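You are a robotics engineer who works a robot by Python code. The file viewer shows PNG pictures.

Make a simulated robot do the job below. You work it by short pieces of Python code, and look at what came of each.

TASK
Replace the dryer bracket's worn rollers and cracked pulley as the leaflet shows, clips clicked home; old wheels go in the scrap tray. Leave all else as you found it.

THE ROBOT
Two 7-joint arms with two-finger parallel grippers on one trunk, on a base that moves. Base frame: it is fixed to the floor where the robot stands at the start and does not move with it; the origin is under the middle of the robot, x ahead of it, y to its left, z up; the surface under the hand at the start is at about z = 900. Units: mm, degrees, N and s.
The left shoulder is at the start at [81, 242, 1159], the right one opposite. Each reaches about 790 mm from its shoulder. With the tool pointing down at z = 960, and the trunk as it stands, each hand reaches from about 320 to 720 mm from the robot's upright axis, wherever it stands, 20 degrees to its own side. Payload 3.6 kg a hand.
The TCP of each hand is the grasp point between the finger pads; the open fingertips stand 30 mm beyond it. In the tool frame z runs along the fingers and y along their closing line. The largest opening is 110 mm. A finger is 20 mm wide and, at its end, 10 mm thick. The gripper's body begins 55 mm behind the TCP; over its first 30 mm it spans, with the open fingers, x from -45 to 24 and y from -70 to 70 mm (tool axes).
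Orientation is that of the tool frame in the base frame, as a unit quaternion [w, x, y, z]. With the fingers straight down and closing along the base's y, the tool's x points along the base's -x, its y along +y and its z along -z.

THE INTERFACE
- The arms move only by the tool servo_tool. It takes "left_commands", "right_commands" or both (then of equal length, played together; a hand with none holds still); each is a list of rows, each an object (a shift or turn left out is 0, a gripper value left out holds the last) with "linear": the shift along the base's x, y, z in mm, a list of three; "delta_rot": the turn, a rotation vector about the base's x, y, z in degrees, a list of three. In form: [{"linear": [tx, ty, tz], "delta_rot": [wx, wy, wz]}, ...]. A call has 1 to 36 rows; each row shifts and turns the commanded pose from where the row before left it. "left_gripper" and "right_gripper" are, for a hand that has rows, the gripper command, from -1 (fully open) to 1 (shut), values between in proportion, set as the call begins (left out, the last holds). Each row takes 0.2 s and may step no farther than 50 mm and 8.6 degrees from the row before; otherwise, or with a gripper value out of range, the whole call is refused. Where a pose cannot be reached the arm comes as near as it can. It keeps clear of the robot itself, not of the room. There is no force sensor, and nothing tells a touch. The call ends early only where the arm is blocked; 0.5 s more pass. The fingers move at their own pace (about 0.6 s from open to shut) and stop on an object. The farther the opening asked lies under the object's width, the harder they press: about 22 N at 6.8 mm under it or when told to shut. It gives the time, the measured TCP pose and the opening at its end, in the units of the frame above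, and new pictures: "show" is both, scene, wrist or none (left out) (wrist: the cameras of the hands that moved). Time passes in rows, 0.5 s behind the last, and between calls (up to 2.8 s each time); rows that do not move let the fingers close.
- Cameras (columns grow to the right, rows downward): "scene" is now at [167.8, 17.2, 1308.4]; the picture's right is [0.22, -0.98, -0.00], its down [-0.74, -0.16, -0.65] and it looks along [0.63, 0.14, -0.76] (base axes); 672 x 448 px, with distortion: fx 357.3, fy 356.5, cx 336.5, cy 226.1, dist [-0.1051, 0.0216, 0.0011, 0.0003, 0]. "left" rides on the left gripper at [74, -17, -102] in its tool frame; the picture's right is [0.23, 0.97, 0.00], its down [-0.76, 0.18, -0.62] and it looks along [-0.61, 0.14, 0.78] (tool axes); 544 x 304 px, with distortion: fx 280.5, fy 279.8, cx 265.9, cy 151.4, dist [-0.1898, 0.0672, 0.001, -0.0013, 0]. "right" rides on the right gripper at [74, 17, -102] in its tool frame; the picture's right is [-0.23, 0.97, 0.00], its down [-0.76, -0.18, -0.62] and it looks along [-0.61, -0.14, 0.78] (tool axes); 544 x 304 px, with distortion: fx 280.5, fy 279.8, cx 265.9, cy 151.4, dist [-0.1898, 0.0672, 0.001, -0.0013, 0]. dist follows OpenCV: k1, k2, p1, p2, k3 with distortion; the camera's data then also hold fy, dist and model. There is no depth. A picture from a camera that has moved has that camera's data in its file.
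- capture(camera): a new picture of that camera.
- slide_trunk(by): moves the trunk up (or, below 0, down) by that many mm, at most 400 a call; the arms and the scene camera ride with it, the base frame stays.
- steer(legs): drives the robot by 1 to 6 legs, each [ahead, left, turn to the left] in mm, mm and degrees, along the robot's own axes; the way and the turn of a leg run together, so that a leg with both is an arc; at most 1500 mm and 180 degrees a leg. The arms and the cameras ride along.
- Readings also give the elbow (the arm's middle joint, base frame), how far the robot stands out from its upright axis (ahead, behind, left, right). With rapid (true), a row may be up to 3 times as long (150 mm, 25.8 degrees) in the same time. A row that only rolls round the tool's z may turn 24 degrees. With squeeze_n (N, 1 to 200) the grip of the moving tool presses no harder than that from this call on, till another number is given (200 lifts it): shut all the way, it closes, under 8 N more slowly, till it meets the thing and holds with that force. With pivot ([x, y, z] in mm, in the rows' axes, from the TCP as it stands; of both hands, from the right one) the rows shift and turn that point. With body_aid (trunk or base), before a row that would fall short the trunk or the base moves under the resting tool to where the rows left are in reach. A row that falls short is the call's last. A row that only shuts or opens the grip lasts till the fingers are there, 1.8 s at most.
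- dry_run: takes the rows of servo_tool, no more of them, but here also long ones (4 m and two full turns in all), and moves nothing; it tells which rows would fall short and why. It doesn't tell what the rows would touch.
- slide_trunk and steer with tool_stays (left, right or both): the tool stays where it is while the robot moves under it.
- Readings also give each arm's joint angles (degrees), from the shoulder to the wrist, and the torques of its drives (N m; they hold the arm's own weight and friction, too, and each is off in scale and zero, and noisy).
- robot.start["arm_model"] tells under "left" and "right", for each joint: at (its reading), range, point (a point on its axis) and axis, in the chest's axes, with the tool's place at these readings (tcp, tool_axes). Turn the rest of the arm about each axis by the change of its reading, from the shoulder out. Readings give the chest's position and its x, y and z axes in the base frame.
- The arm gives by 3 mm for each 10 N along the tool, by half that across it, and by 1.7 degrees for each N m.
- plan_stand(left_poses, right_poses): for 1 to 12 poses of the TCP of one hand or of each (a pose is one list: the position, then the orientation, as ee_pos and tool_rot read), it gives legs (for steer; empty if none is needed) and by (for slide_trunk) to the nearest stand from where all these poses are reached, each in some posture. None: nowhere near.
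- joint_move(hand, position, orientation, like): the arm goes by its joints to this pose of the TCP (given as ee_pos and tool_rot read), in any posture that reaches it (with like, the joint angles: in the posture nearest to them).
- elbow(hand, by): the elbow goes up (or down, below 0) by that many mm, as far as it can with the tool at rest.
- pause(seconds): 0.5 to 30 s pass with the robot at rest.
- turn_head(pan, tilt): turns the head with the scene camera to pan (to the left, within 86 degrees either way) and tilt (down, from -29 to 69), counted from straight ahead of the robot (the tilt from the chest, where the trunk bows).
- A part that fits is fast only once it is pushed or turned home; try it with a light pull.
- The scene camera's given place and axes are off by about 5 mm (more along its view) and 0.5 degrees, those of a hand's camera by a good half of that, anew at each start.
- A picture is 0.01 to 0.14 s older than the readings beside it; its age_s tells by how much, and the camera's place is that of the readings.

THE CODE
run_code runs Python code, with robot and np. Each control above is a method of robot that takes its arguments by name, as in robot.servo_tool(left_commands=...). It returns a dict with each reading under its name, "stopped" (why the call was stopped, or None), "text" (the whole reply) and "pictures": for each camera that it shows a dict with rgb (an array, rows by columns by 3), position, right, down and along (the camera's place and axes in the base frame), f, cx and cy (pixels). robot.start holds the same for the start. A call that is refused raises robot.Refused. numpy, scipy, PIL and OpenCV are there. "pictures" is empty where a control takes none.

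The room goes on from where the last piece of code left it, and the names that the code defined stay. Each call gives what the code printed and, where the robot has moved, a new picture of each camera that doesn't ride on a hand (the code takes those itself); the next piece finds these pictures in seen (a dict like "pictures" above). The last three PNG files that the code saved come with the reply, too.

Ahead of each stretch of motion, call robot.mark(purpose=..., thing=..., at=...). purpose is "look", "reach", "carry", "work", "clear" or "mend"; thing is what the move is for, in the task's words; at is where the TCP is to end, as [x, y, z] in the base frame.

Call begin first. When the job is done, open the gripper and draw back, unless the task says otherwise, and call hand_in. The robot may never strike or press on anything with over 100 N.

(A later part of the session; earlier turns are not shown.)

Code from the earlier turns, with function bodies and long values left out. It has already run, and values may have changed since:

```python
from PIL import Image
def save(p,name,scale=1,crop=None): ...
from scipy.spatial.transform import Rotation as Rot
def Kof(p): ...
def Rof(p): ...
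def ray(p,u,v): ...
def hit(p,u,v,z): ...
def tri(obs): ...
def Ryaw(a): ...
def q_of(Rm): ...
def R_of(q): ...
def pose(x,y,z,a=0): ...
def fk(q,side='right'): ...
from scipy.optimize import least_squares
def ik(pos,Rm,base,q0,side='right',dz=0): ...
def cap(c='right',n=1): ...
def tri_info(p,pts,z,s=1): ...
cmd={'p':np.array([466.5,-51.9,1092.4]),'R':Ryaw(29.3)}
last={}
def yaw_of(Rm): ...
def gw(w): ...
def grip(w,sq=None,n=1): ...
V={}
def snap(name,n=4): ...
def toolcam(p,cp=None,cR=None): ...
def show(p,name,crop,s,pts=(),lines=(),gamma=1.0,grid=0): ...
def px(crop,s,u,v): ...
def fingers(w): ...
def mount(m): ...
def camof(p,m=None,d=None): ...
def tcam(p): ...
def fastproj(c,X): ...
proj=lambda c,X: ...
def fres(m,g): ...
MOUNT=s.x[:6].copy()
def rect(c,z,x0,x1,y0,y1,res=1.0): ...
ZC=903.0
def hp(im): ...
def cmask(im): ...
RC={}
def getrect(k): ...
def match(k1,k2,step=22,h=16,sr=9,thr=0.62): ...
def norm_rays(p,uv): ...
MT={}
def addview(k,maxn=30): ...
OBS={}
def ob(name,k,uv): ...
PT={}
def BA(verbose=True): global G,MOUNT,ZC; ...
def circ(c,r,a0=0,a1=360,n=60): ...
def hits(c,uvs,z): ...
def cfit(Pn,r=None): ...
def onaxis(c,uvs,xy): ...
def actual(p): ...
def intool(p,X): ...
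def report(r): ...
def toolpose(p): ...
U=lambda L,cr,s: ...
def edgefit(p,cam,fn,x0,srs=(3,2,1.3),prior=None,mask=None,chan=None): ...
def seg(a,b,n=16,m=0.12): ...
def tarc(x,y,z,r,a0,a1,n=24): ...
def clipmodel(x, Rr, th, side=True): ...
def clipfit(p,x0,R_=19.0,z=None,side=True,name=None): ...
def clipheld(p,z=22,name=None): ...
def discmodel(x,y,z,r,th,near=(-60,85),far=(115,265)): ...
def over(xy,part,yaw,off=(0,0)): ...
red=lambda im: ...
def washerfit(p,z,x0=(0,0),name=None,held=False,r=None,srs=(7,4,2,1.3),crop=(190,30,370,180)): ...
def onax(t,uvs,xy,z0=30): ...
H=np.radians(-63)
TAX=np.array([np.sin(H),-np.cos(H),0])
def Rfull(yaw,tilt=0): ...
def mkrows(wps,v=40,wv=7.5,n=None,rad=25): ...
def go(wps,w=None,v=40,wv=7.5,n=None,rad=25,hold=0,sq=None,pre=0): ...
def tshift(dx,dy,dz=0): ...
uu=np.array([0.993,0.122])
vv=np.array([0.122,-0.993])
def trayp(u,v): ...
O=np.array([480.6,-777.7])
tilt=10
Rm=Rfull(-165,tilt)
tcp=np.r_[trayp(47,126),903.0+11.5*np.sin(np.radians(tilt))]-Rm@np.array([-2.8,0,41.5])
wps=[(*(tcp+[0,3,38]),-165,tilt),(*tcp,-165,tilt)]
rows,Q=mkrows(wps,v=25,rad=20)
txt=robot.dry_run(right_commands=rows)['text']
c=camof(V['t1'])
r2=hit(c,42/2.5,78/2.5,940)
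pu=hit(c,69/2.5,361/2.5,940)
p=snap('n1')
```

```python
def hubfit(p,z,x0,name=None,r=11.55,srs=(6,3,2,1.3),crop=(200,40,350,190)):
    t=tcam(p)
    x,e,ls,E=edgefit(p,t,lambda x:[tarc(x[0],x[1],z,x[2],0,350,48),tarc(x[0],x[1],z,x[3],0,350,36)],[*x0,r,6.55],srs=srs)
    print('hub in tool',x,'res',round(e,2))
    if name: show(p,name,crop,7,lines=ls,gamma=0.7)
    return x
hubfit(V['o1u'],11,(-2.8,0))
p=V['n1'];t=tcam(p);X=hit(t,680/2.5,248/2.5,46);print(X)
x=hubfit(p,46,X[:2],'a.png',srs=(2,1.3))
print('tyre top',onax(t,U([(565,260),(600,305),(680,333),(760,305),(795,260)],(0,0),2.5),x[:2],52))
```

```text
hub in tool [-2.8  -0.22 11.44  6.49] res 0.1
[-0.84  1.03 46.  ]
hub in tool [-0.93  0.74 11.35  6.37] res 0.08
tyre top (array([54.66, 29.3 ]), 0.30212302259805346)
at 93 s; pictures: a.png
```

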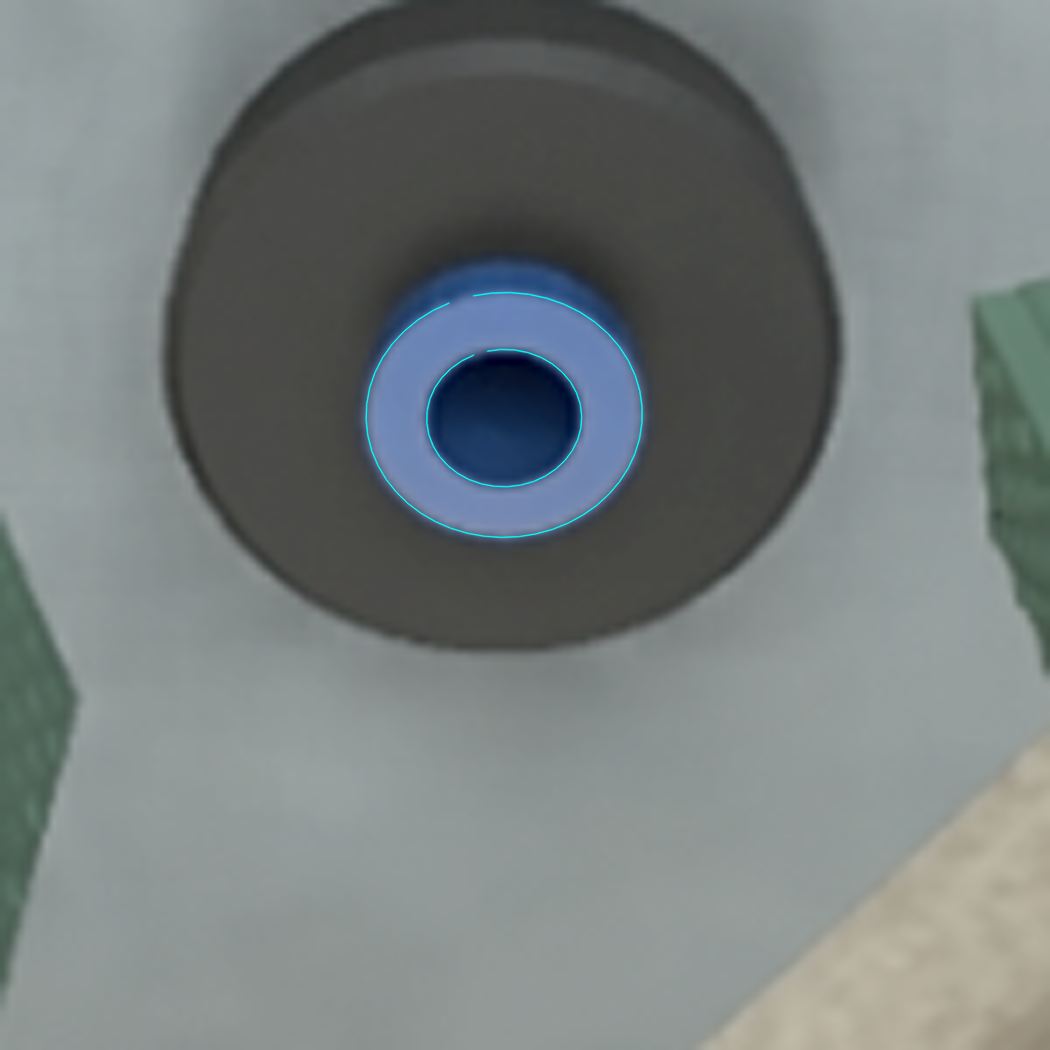

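```python
go([tshift(-0.7,0.6,-36)],v=16)
p=snap('n1g');x=hubfit(p,11,(-0.5,0),srs=(5,3,2,1.3))
assert abs(x[1])<2.5 and abs(x[0])<4
grip(0)
p=snap('n1c');x=hubfit(p,11,(x[0],0),'a.png',srs=(4,3,2,1.3))
```

```text
t 94.3 ee [ 575.9 -632.   948.2] err [ 0.18 -0.95 -0.8 ] rot err [ 0.21 -0.15 -0.23] w 71.6 stopped None
   q [108.2, 120.0, -95.9, 98.6, -130.1, 111.6, -83.3] tau [-1.26, -3.6, 7.17, 0.71, 0.23, 0.1, -0.1]
hub in tool [-0.52 -1.81 11.58  6.55] res 0.09
t 95.4 ee [ 575.5 -632.1  948.6] err [-0.22 -1.05 -0.4 ] rot err [ 0.21 -0.15 -0.23] w 57.0 stopped None
   q [108.0, 120.0, -95.8, 98.6, -130.0, 111.7, -83.4] tau [-1.95, -3.69, 7.35, 0.53, 0.24, 0.1, -0.15]
hub in tool [-0.57 -0.39 11.56  6.53] res 0.06
at 95 s; pictures: scene, a.png
```

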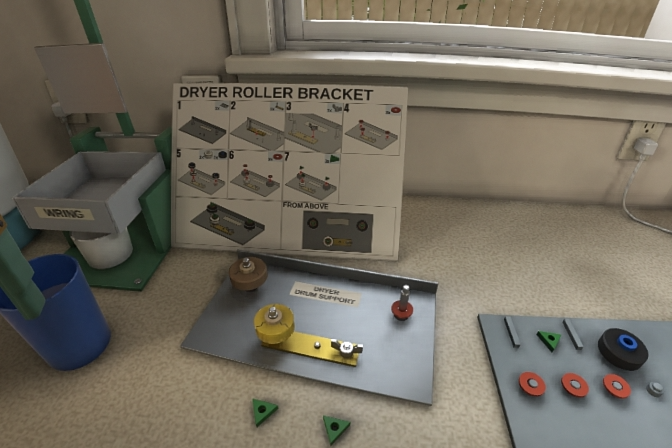

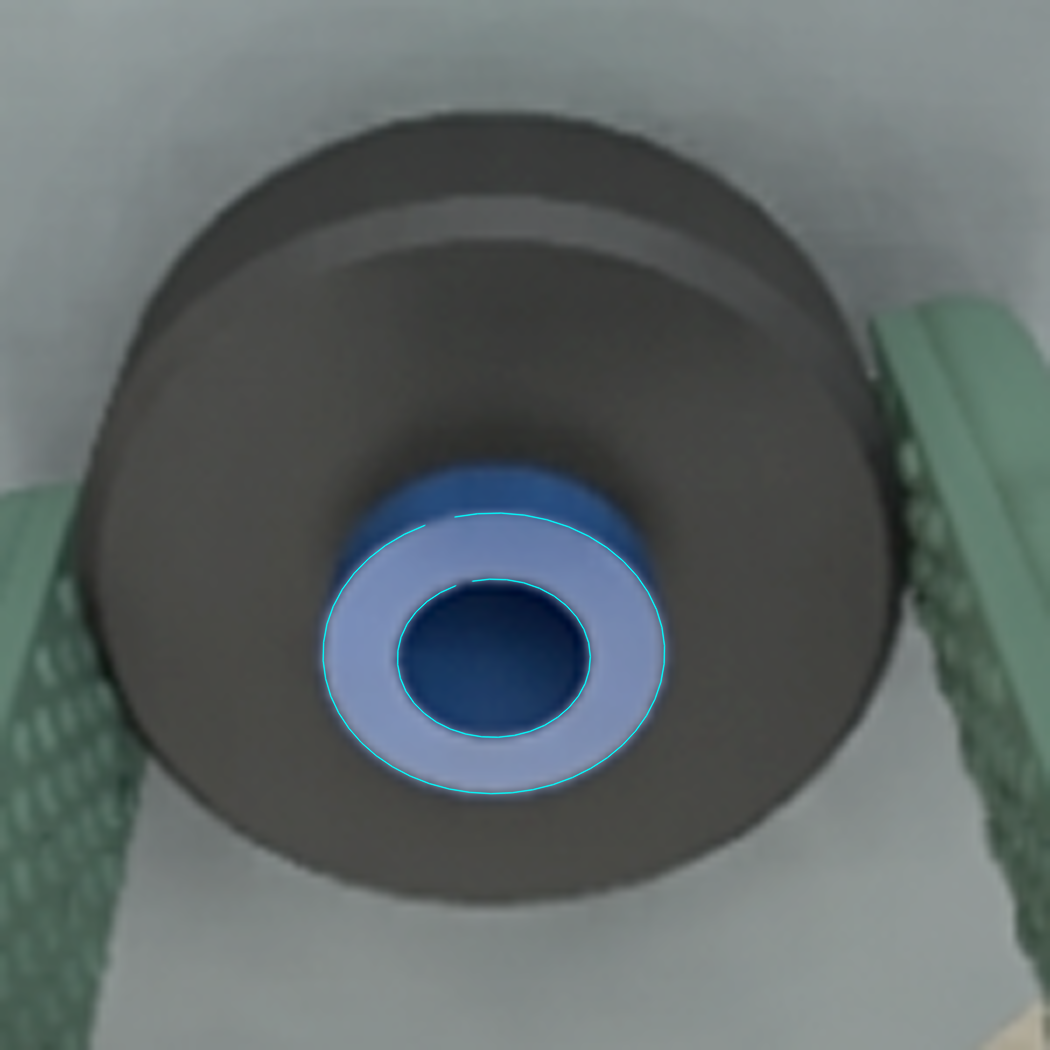

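```python
def BA2(ks_free=None,verbose=True):
    # mount and counter height fixed
    ks=list(RC);nm=[n for n in OBS if len(OBS[n])>=2]
    X0=[PT[n] if n in PT else tri([(camof(V[k]),*uv) for k,uv in OBS[n].items()])[0] for n in nm]
    x0=np.r_[np.concatenate([V[k].get('d',np.zeros(6)) for k in ks]),np.ravel(X0)]
    def f(x):
        ds=x[:6*len(ks)].reshape(-1,6);Xs=x[6*len(ks):].reshape(-1,3)
        cs={k:camof(V[k],MOUNT,d) for k,d in zip(ks,ds)}
        r1=np.r_[(ds[:,:3]/0.7).ravel(),(ds[:,3:]/0.12).ravel()];r2=[]
        for (a,b),(ra,rb) in MT.items():
            o=[]
            for c,rr in((cs[a],ra),(cs[b],rb)):
                d=rr@Rof(c).T;o.append((c['position']+d*((ZC-c['position'][2])/d[:,2])[:,None])[:,:2])
            e=(o[0]-o[1]).ravel()/0.35;r2.append(np.sign(e)*np.sqrt(2*np.log1p(e*e/2)))
        r3=[(fastproj(cs[k],X)[0]-uv)/0.35 for n,X in zip(nm,Xs) for k,uv in OBS[n].items()]
        return np.r_[r1,np.concatenate(r2),np.concatenate(r3),(Xs[nm.index('R')][2]-Xs[nm.index('L')][2])/0.2]
    s=least_squares(f,x0,max_nfev=12);x=s.x
    for i,k in enumerate(ks): V[k]['d']=x[6*i:6*i+6].copy()
    for i,n in enumerate(nm): PT[n]=x[6*len(ks)+3*i:][:3].copy()
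    print({n:PT[n] for n in 'PRL'})
def localize(k,refs,pts=()):
    p=V[k];p['d']=np.zeros(6);getrect(k);Xs=[];uvs=[]
    for j in refs:
        m=match(j,k,step=14)
        if len(m): Xs+=list(hits(camof(V[j]),m[:,:2],ZC));uvs+=list(m[:,2:])
    del RC[k];nt=len(Xs)
    for n,uv in pts: Xs.append(PT[n]);uvs.append(uv)
    Xs=np.array(Xs).reshape(-1,3);uvs=np.array(uvs).reshape(-1,2);wt=np.r_[np.full(nt,min(1,np.sqrt(20/max(nt,1)))),np.ones(len(pts))][:,None]
    s=least_squares(lambda d:np.r_[d[:3]/0.8,d[3:]/0.12,((fastproj(camof(p,MOUNT,d),Xs)-uvs)*wt).ravel()/0.35],np.zeros(6),loss='soft_l1')
    p['d']=s.x;print('localized with',nt,'patches, d',s.x,'actual-cmd',actual(p)[0]-p['cp'])
ob('R','w2',px((190,30),7,586,712));ob('R','o1',px((150,30),5,612,622));ob('L','w3',px((190,30),7,540,690))
ob('lab2','o1',px((150,30),5,1177,73));ob('lab2','o1u',px((150,0),5,1038,108))
for k in ['w2','o1','o1u','w3']: print(addview(k,10))
BA2()
wheel=np.array([-0.1,-0.3])
tg=over(PT['R'][:2],wheel,-40,(0,0.3));print(tg)
robot.mark(purpose="carry",thing="new right roller",at=[*tg,964])
go([tshift(0,0,55),(590,-400,1020,-85),(*tg,1030,-40),(*tg,1012,-40)],v=40,rad=20,hold=1)
p=snap('n1h');x=hubfit(p,10,wheel,srs=(3,2,1.3));show(p,'a.png',(150,0,410,200),5,gamma=0.7)
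localize('n1h',['h2','g2','o1u','w2']);print('shaft in tool',intool(p,PT['R']))
```

```text
[(('R0', 'w2'), 4), (('R1', 'w2'), 5), (('h1', 'w2'), 4), (('u1', 'w2'), 5), (('h2', 'w2'), 9), (('g2', 'w2'), 10)]
[(('R0', 'o1'), 6), (('R1', 'o1'), 4), (('h1', 'o1'), 5), (('u1', 'o1'), 5), (('h2', 'o1'), 6), (('g2', 'o1'), 6), (('w2', 'o1'), 6)]
[(('R0', 'o1u'), 7), (('R1', 'o1u'), 9), (('h1', 'o1u'), 6), (('g1', 'o1u'), 5), (('u1', 'o1u'), 7), (('h2', 'o1u'), 10), (('g2', 'o1u'), 10), (('w2', 'o1u'), 8), (('o1', 'o1u'), 5)]
[]
{'P': array([522.49,  34.94, 971.11]), 'R': array([ 601.15, -130.81,  966.99]), 'L': array([610.04, 108.87, 967.02])}
[ 601.27 -130.22]
t 99.4 ee [ 602.5 -129.1 1012.6] err [1.23 1.12 0.6 ] rot err [ 0.11 -0.04 -0.24] w 57.0 stopped None
   q [102.1, 49.8, -83.8, 108.3, -126.9, 119.5, -92.6] tau [13.63, -1.68, 6.91, 0.02, 0.23, 0.07, -0.15]
hub in tool [ 0.14 -0.24 11.48  6.47] res 0.08
localized with 124 patches, d [-0.12  0.04 -0.44  0.06 -0.01 -0.03] actual-cmd [ 0.02  0.27 -0.2 ]
shaft in tool [-0.52 -0.84 44.8 ]
at 99 s; pictures: scene, a.png
```

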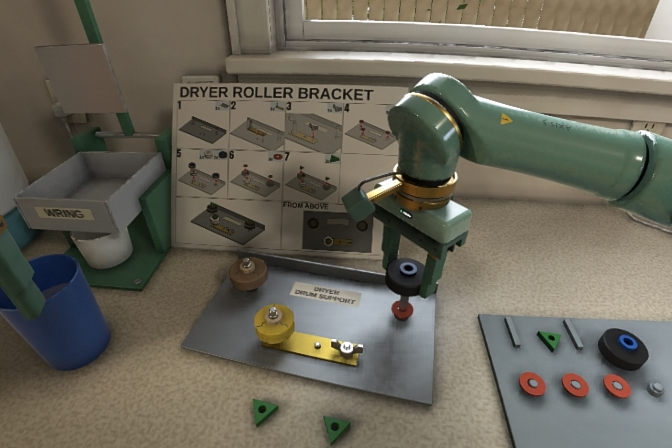

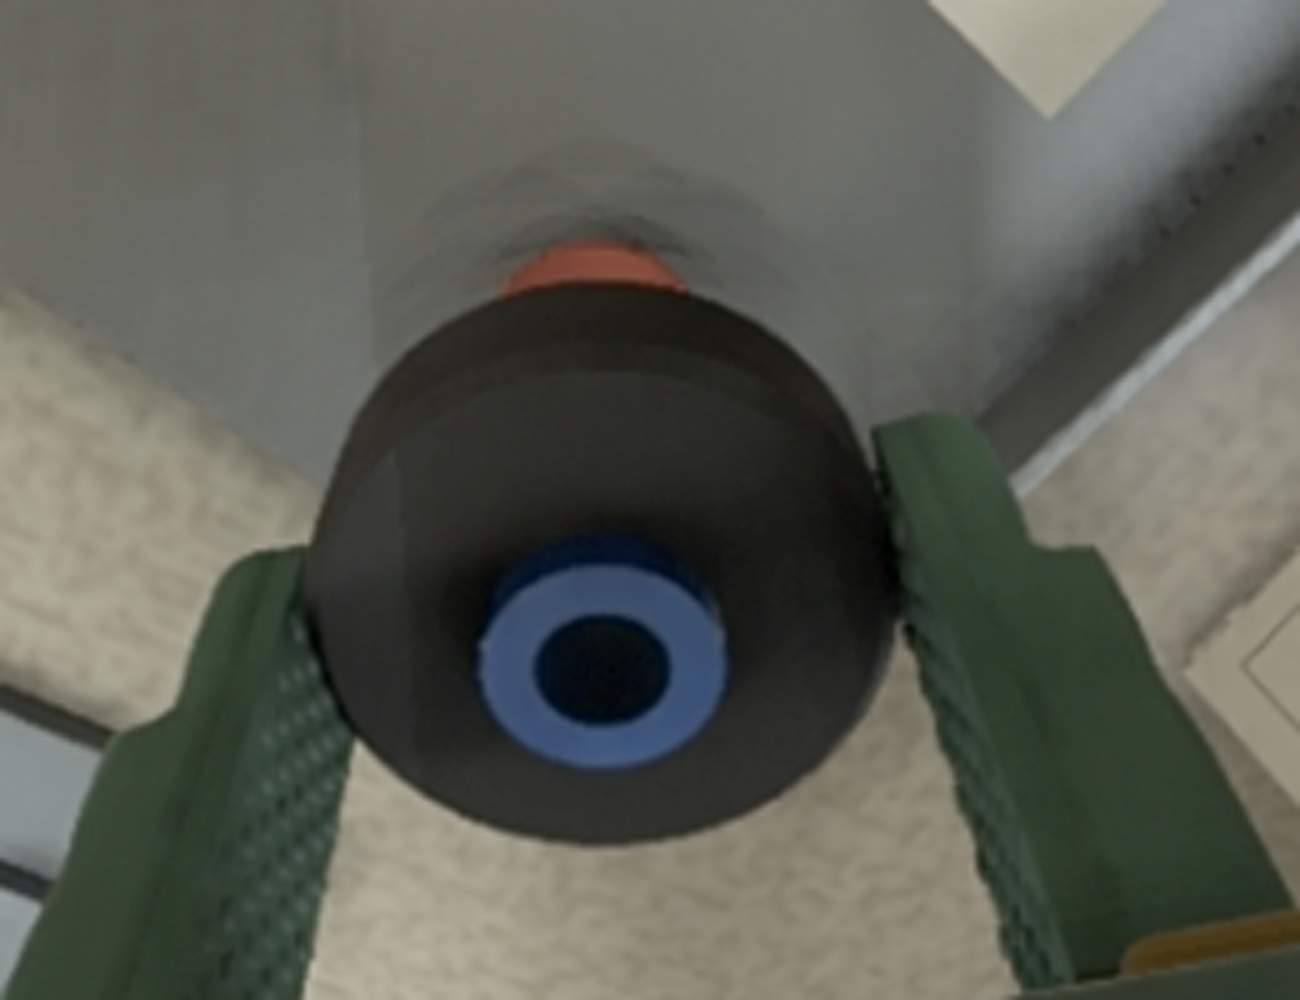

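```python
go([tshift(-0.5,-0.5,-2),tshift(-0.5,-0.5,-18)],v=5,rad=1)
p=snap('n1i');x=hubfit(p,10,wheel,srs=(3,2,1.3))
ez=last['right_ee_pos'][2]-cmd['p'][2]
assert ez<2.5 and abs(x[0]-0.14)<0.6,(ez,x)
go([(*cmd['p'][:2],963.7,-40)],v=9)
p=snap('n1d');x=hubfit(p,10,wheel,srs=(3,2,1.3));show(p,'a.png',(150,0,410,200),5,gamma=0.7)
```

```text
t 101.5 ee [ 601.4 -132.1  994.8] err [ 0.07 -1.18  0.8 ] rot err [ 0.11 -0.04 -0.24] w 57.0 stopped None
   q [99.8, 50.3, -84.1, 108.9, -127.7, 117.2, -91.4] tau [13.85, -1.13, 7.26, 0.67, 0.39, 0.16, -0.09]
hub in tool [ 0.12 -0.24 11.47  6.47] res 0.09
t 103.0 ee [ 601.7 -131.   965.7] err [ 0.37 -0.08  2.  ] rot err [ 0.18 -0.19 -0.24] w 57.0 stopped None
   q [96.2, 50.4, -84.7, 109.3, -129.1, 113.6, -89.3] tau [11.47, -2.45, 6.95, 1.88, 1.12, 0.08, -0.11]
hub in tool [ 0.14 -0.19 11.47  5.31] res 0.13
at 103 s; pictures: scene, a.png
```

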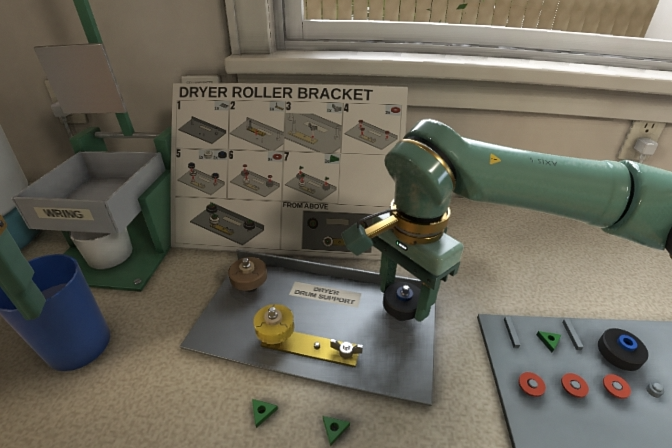

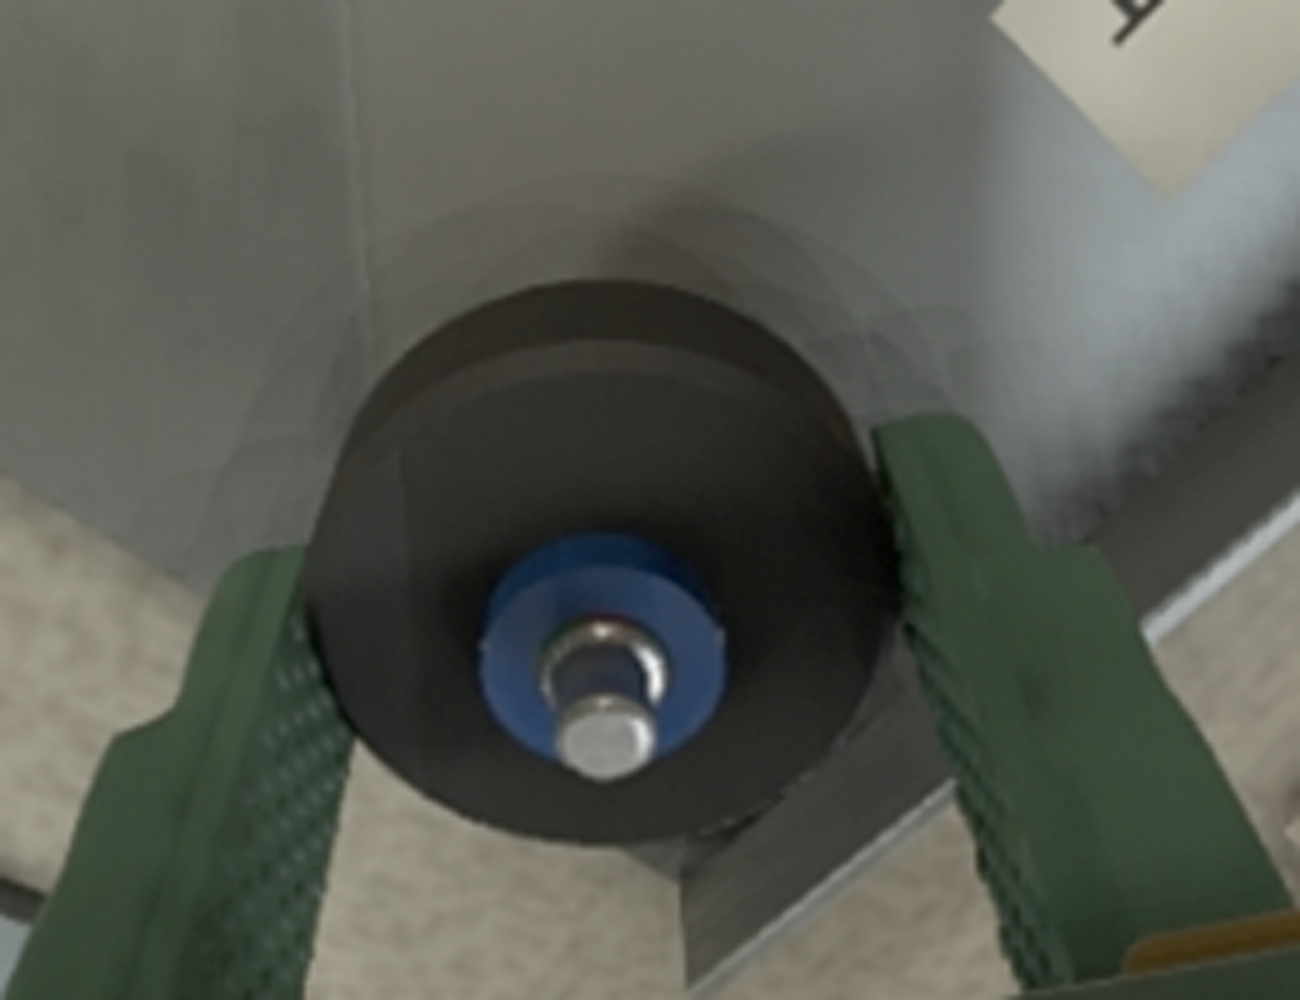

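```python
robot.mark(purpose="clear",thing="new right roller",at=[601,-131,1015])
grip(70)
p=snap('n1o');show(p,'a.png',(220,80,320,170),9,gamma=0.7);show(V['o1'],'b.png',(220,80,320,170),9,gamma=0.7)
t=tcam(V['w1']);cr=(210,40)
xy=hit(t,*px(cr,10,601,872),16)[:2];print(xy,actual(V['w1'])[0])
print('lower flange bottom',onax(t,U([(175,400),(250,260),(380,155),(490,112),(600,98),(720,115),(850,180),(950,290)],cr,10),xy,50))
print('lower flange top/groove',onax(t,U([(300,300),(400,225),(500,185),(600,172),(700,185),(800,230),(900,305)],cr,10),xy,50))
print('upper flange far',onax(t,U([(125,680),(230,910),(400,1020),(600,1060),(800,1020),(960,910),(1050,760)],cr,10),xy,35))
```

```text
t 103.7 ee [ 599.7 -130.4  964.9] err [-1.63  0.52  1.2 ] rot err [ 0.18 -0.19 -0.24] w 70.0 stopped None
   q [96.0, 50.3, -84.7, 109.5, -129.2, 113.5, -89.0] tau [12.74, -0.7, 7.17, 0.37, 0.31, 0.09, -0.12]
[ 0.2  -0.37] [522.9   35.31 987.52]
lower flange bottom (array([55.33, 25.55]), 0.25280516244641704)
lower flange top/groove (array([51.47, 22.65]), 0.10589572604904672)
upper flange far (array([34.63, 25.57]), 0.0919505814992677)
at 104 s; pictures: scene, a.png, b.png
```

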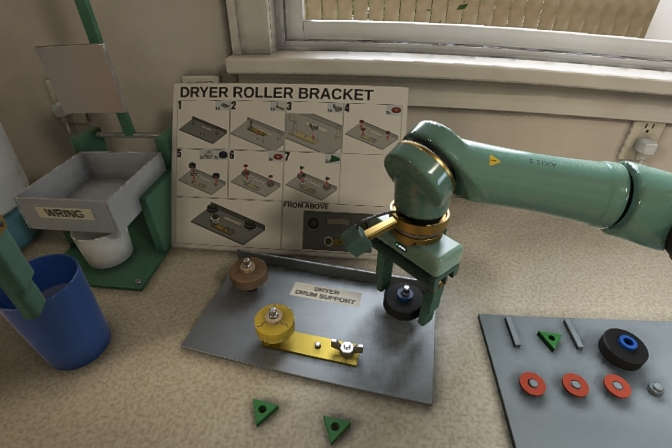

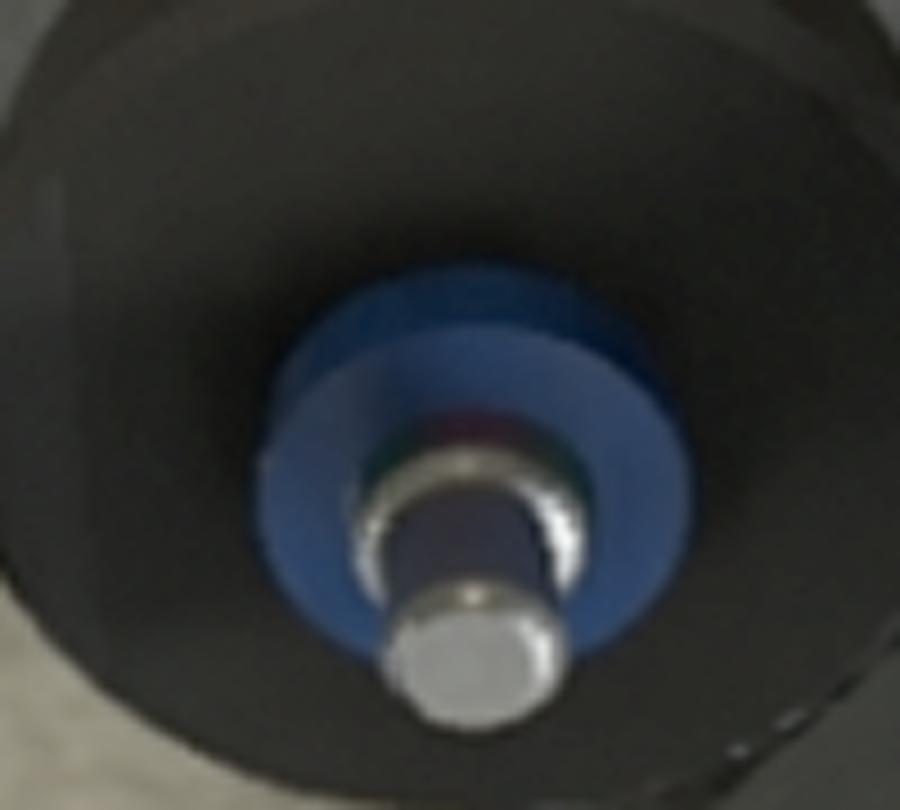

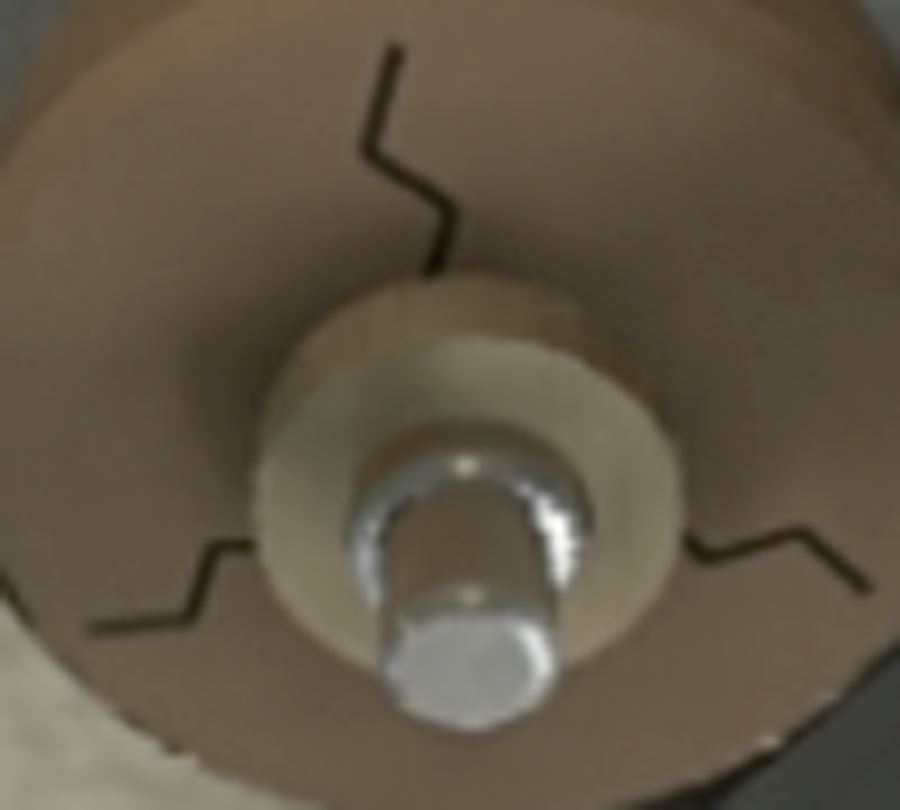

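```python
tg=PT['P'][:2]+[0.4,0.3]
robot.mark(purpose="reach",thing="cracked pulley",at=[*tg,962.5])
go([tshift(0,0,58),(*tg,1025,-40),(*tg,962.5,-40)],v=30,rad=22,hold=1)
p=snap('o2');show(p,'a.png',(150,30,410,220),5,gamma=0.7)
t=tcam(p);x,e,ls,E=edgefit(p,t,lambda x:[tarc(x[0],x[1],10,25.6,125,235),tarc(x[0],x[1],10,25.6,-50,70)],[0,0],srs=(5,3,2));print(x,e)
```

```text
t 106.5 ee [522.4  34.6 963.5] err [-0.49 -0.64  1.  ] rot err [ 0.18 -0.19 -0.24] w 70.0 stopped None
   q [96.0, 19.7, -85.0, 94.7, -131.8, 115.0, -74.2] tau [14.84, -0.84, 7.15, 0.86, 0.2, -0.01, -0.19]
[1.05 0.59] 0.2698189398537437
at 107 s; pictures: scene, a.png
```

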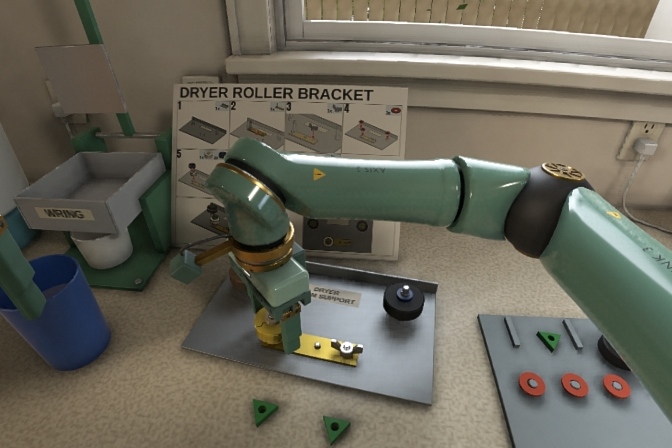

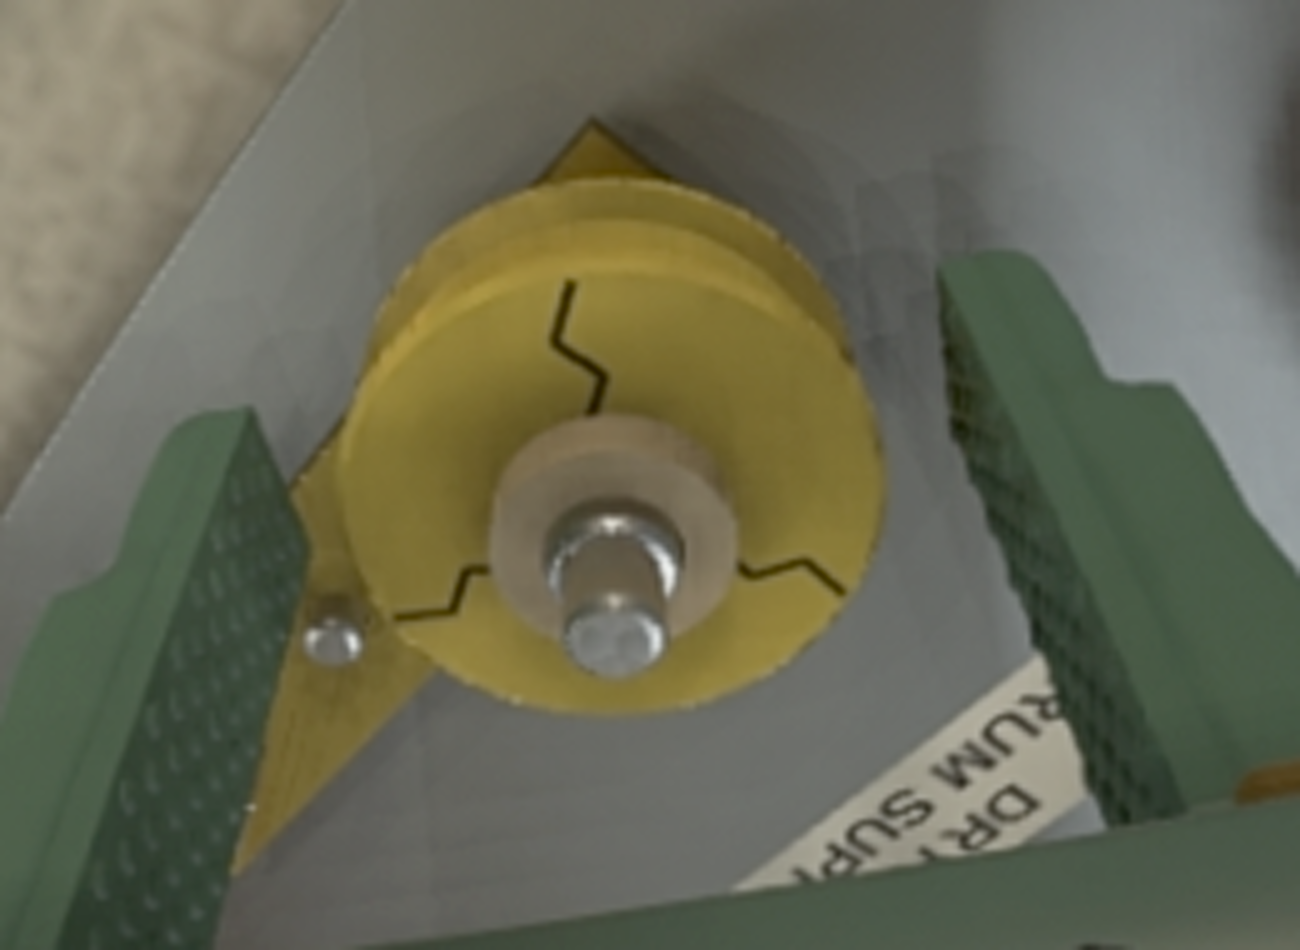

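```python
grip(0)
p=snap('o2c');t=tcam(p)
print('hub',cfit(hits(t,U([(489,545),(520,478),(613,445),(705,478),(739,545),(705,612),(525,615)],(150,30),5),5)))
robot.mark(purpose="work",thing="cracked pulley",at=[*cmd['p'][:2],1001.5])
go([tshift(0,0,39)],v=10)
p=snap('o2m');show(p,'a.png',(150,0,410,200),4,gamma=0.7)
s0=cap('scene',4);show(s0,'b.png',(235,270,325,370),9,gamma=0.7)
```

```text
t 107.6 ee [522.2  35.1 963.4] err [-0.69 -0.14  0.9 ] rot err [ 0.07 -0.15 -0.24] w 50.4 stopped None
   q [96.0, 19.6, -85.0, 94.6, -131.8, 115.1, -74.1] tau [14.6, -1.95, 6.57, 1.19, 0.6, 0.19, -0.13]
hub (array([ 0.16,  0.77, 11.28]), 0.0912392042885724)
t 109.3 ee [ 523.2   35.3 1003.3] err [0.31 0.06 1.8 ] rot err [ 0.07 -0.15 -0.24] w 50.4 stopped None
   q [99.9, 19.2, -83.0, 93.8, -130.4, 119.5, -76.7] tau [15.9, -1.22, 7.39, 0.32, 0.24, 0.09, -0.14]
at 109 s; pictures: scene, a.png, b.png
```

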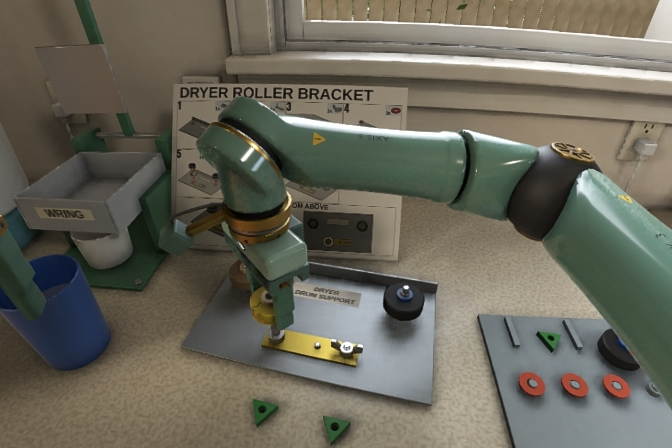

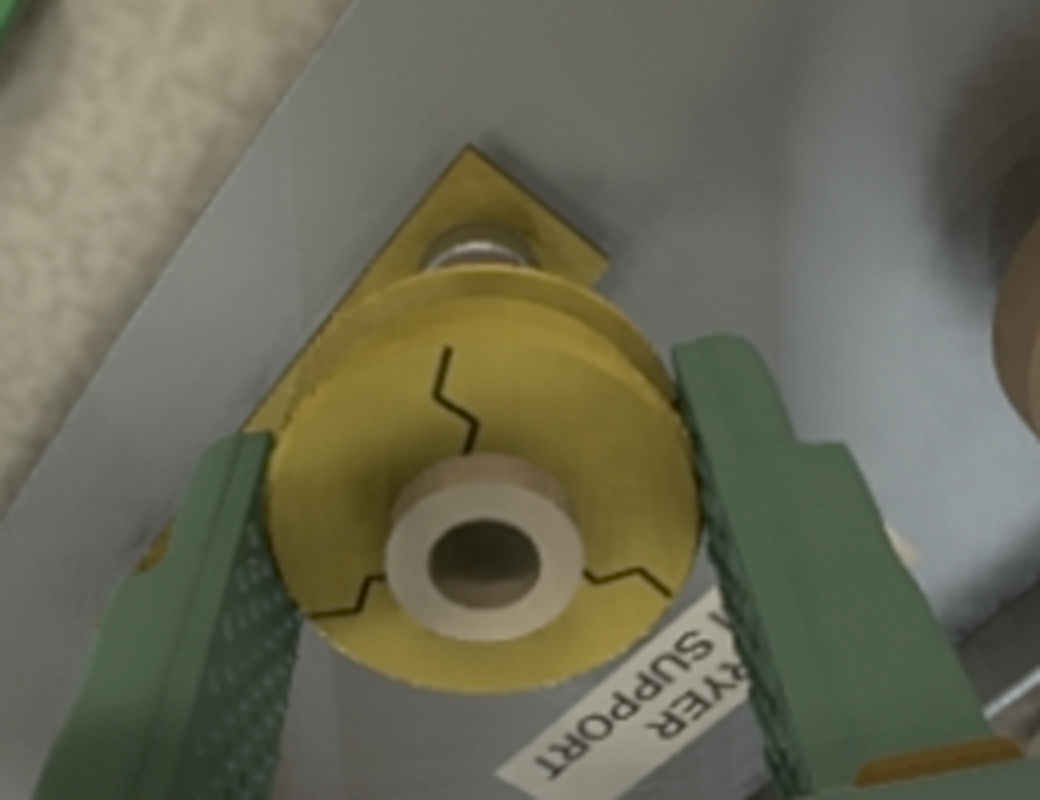

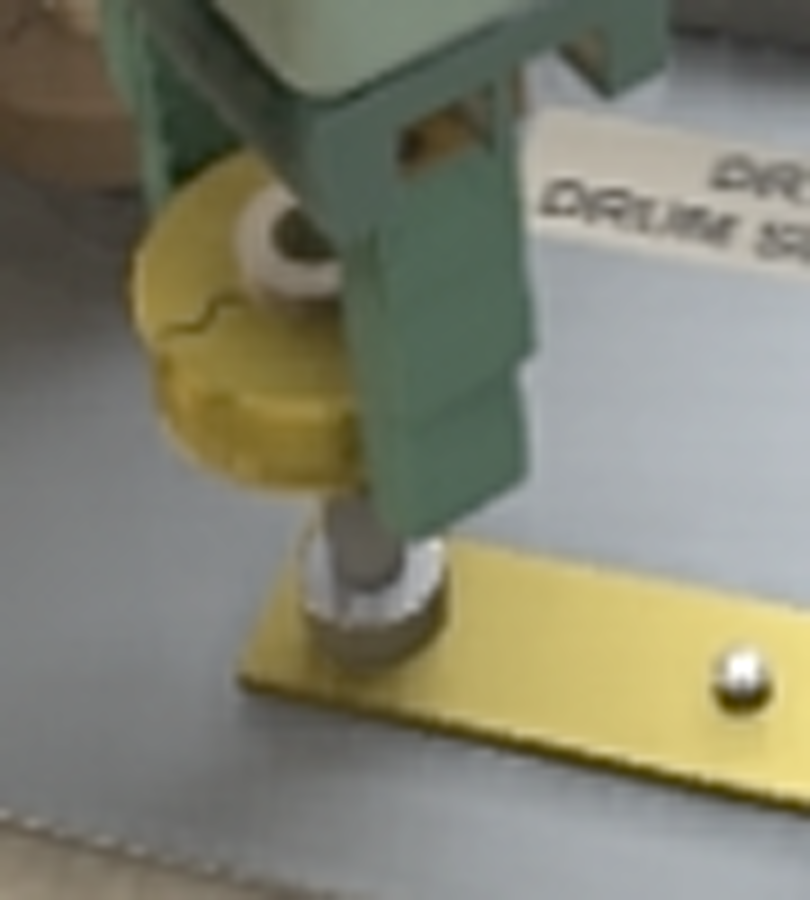

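```python
robot.mark(purpose="work",thing="lower washer clinging to the cracked pulley",at=[525,38,1006])
go([tshift(0,4,0),tshift(0,4,4.3)],v=1.4,rad=0.5)
p=snap('o2s');show(p,'a.png',(150,0,410,200),4,gamma=0.7)
s0=cap('scene',4);show(s0,'b.png',(235,270,325,370),9,gamma=0.7)
```

```text
t 111.3 ee [ 523.2   36.5 1005.3] err [-2.26 -1.8  -0.5 ] rot err [-0.36  0.01 -0.09] w 50.4 stopped None
   q [100.7, 18.6, -83.3, 92.8, -129.8, 120.0, -77.4] tau [17.15, -1.7, 8.55, 0.09, -0.17, -0.74, -0.14]
at 111 s; pictures: scene, a.png, b.png
```

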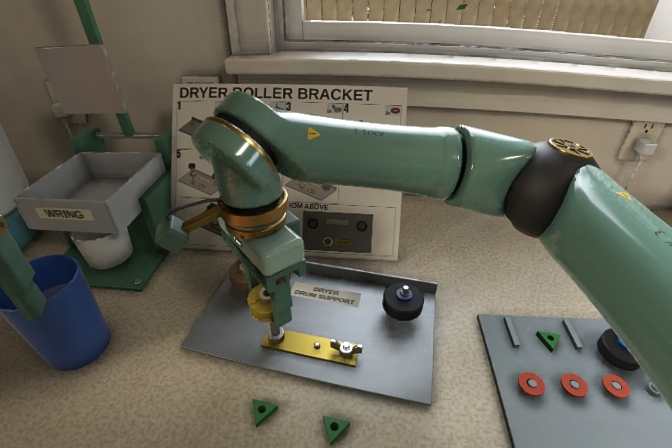

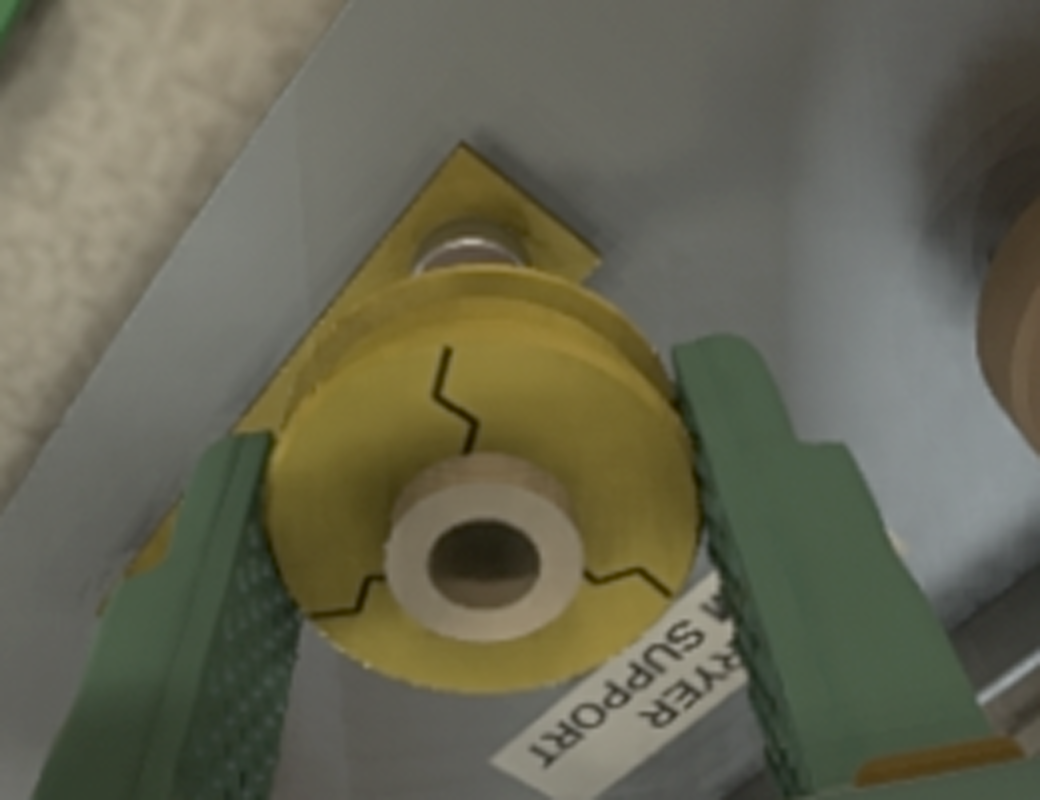

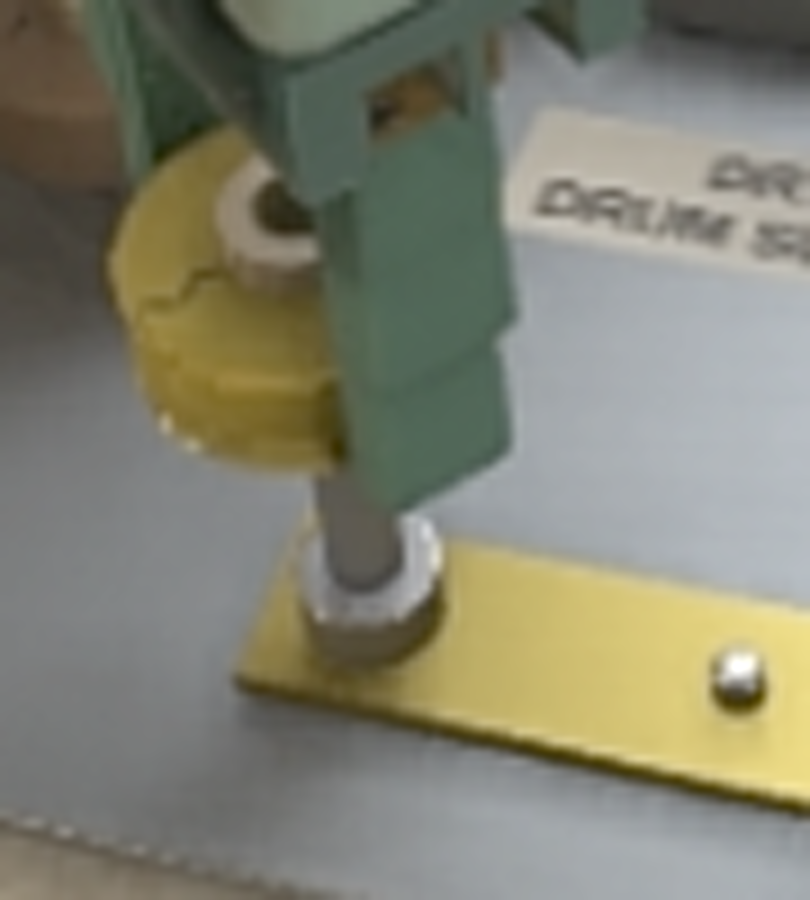

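```python
go([tshift(0,0,2.5)],v=1.0)
p=snap('o2s2');show(p,'a.png',(150,0,410,200),4,gamma=0.7)
s0=cap('scene',4);show(s0,'b.png',(235,270,325,370),9,gamma=0.7)
```

```text
t 112.6 ee [ 526.4   37.8 1008.6] err [ 0.94 -0.5   0.3 ] rot err [ 0.04  0.11 -0.24] w 50.4 stopped None
   q [100.9, 18.7, -83.1, 92.5, -129.7, 119.9, -77.6] tau [15.12, -0.52, 7.2, 0.48, 0.29, 0.06, -0.13]
at 113 s; pictures: scene, a.png, b.png
```

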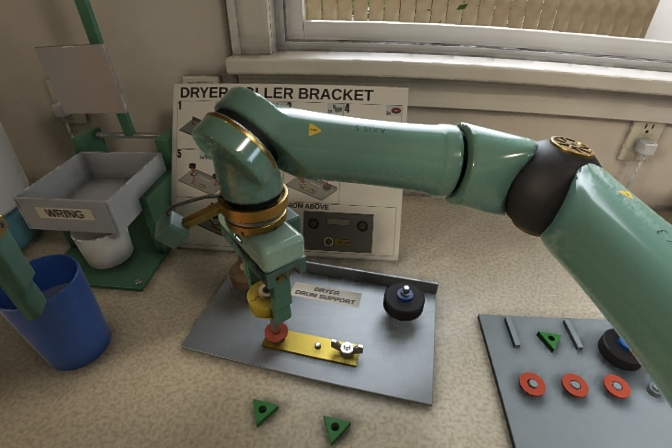

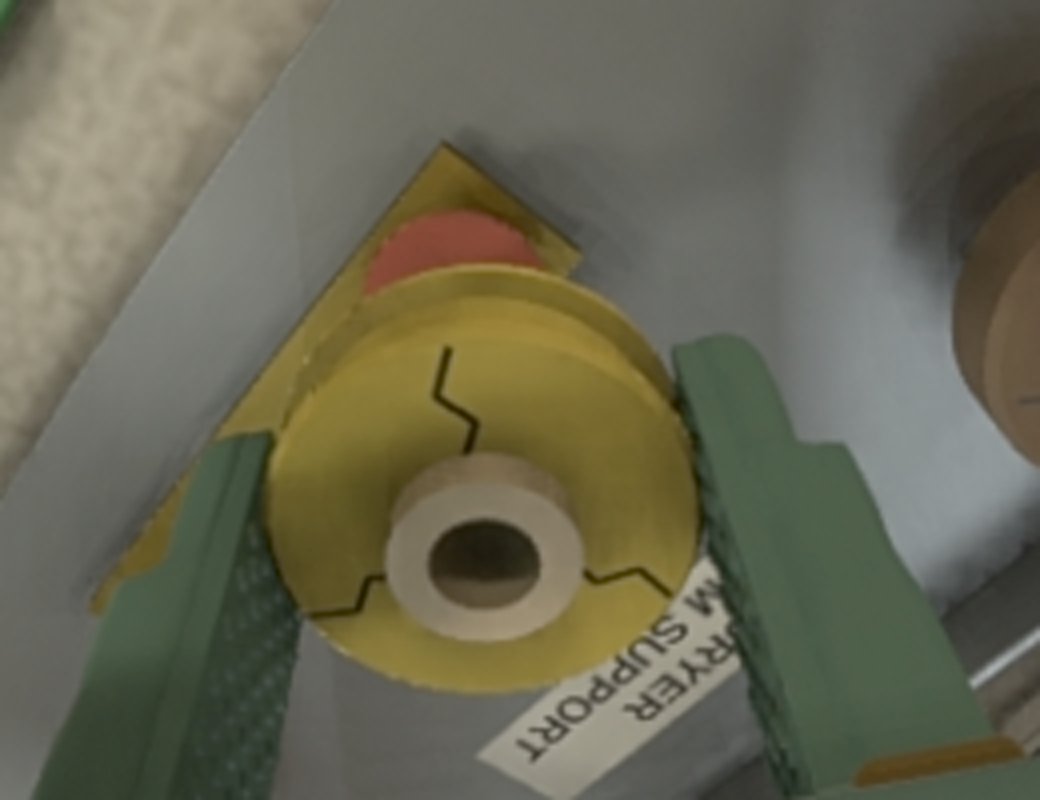

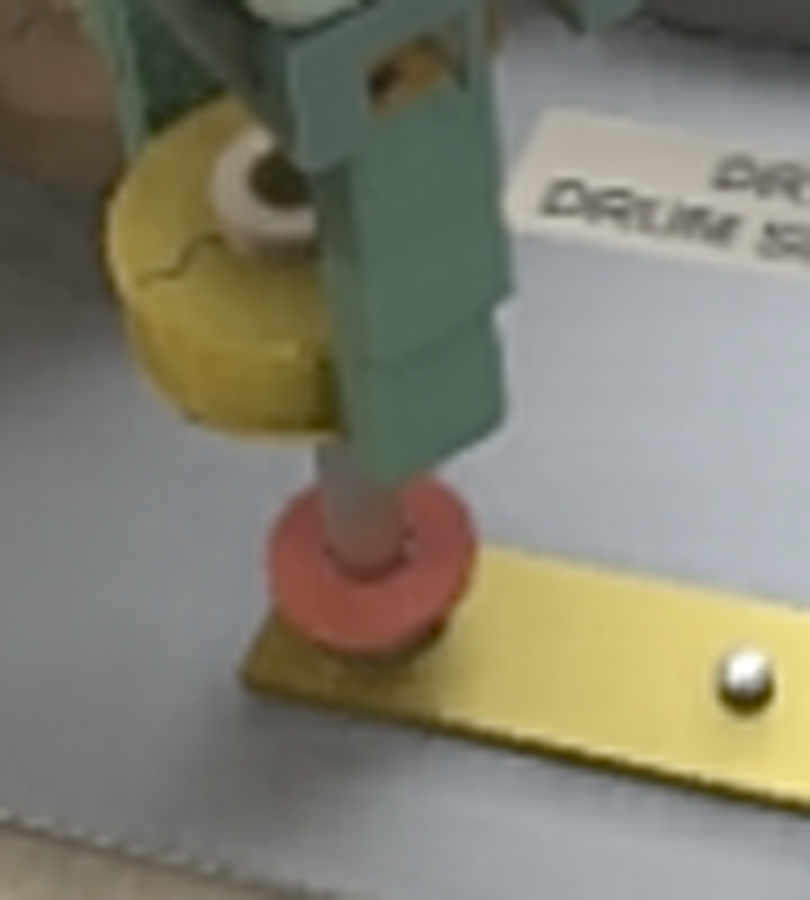

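```python
c=camof(V['t1o']);c1=camof(V['t1']);c2=camof(V['n1'])
def uv_(X): return np.array([(X[:2]-O)@uu,(X[:2]-O)@vv,X[2]])
print('roller C',uv_(hit(c,428/1.5,194/1.5,933.5)))
print('far front rim corner',tri([(c,1190/2.5,378/2.5),(c1,1288/2.5,373/2.5)]))
for z in (926,932):
    print(z,'near rim outer',[uv_(hit(c,u/2.5,v/2.5,z)) for u,v in [(2,322),(90,437),(165,535)]],[uv_(hit(c1,u/2.5,v/2.5,z)) for u,v in [(549,5),(564,195)]],[uv_(hit(c2,u/2.5,v/2.5,z)) for u,v in [(1040,360),(1075,333),(880,492)]])
    print(z,'front rim outer',[uv_(hit(c,u/2.5,v/2.5,z)) for u,v in [(230,558),(600,497),(1100,400)]],[uv_(hit(c1,u/2.5,v/2.5,z)) for u,v in [(820,378),(1250,380)]])
    print(z,'back rim outer',[uv_(hit(c2,u/2.5,v/2.5,z)) for u,v in [(1130,343),(1220,430),(1355,575)]])
print('floor edges',[uv_(hit(c,u/2.5,v/2.5,903)) for u,v in [(50,160),(200,410),(300,458),(560,412)]])
im=rect(c,926,440,680,-1080,-720,0.35);Image.fromarray(im).save('b.png')
```

```text
roller C [ 46.6  128.99 933.5 ]
far front rim corner (array([  536.51, -1003.37,   955.3 ]), [1.1, 1.1])
926 near rim outer [array([ 69.13,  -7.5 , 926.  ]), array([ 39.89,  -6.44, 926.  ]), array([  8.86,  -5.21, 926.  ])] [array([120.59,  -0.3 , 926.  ]), array([ 68.05,  -0.22, 926.  ])] [array([138.27, -20.98, 926.  ]), array([150.96, -20.04, 926.  ]), array([ 70.18, -21.05, 926.  ])]
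926 front rim outer [array([ -1.82,   6.78, 926.  ]), array([ -0.67, 100.53, 926.  ]), array([  0.03, 236.31, 926.  ])] [array([  1.17,  82.39, 926.  ]), array([  1.37, 255.29, 926.  ])]
926 back rim outer [array([159.6 ,  -1.78, 926.  ]), array([159.47,  61.41, 926.  ]), array([152.5 , 206.66, 926.  ])]
932 near rim outer [array([ 71.42,  -1.85, 932.  ]), array([ 43.61,  -0.85, 932.  ]), array([ 14.09,   0.32, 932.  ])] [array([121.52,   0.66, 932.  ]), array([ 70.65,   0.73, 932.  ])] [array([139.55, -26.99, 932.  ]), array([151.75, -26.08, 932.  ]), array([ 74.04, -27.05, 932.  ])]
932 front rim outer [array([  3.94,  11.72, 932.  ]), array([  5.03, 100.89, 932.  ]), array([  5.7 , 230.02, 932.  ])] [array([  5.9 ,  80.71, 932.  ]), array([  6.09, 248.1 , 932.  ])]
932 back rim outer [array([160.06,  -8.51, 932.  ]), array([159.93,  52.27, 932.  ]), array([153.24, 192.01, 932.  ])]
floor edges [array([ 92.79,   1.7 , 903.  ]), array([ 27.95,   4.47, 903.  ]), array([  8.21,  23.58, 903.  ]), array([  9.3 ,  93.47, 903.  ])]
at 113 s; pictures: b.png
```

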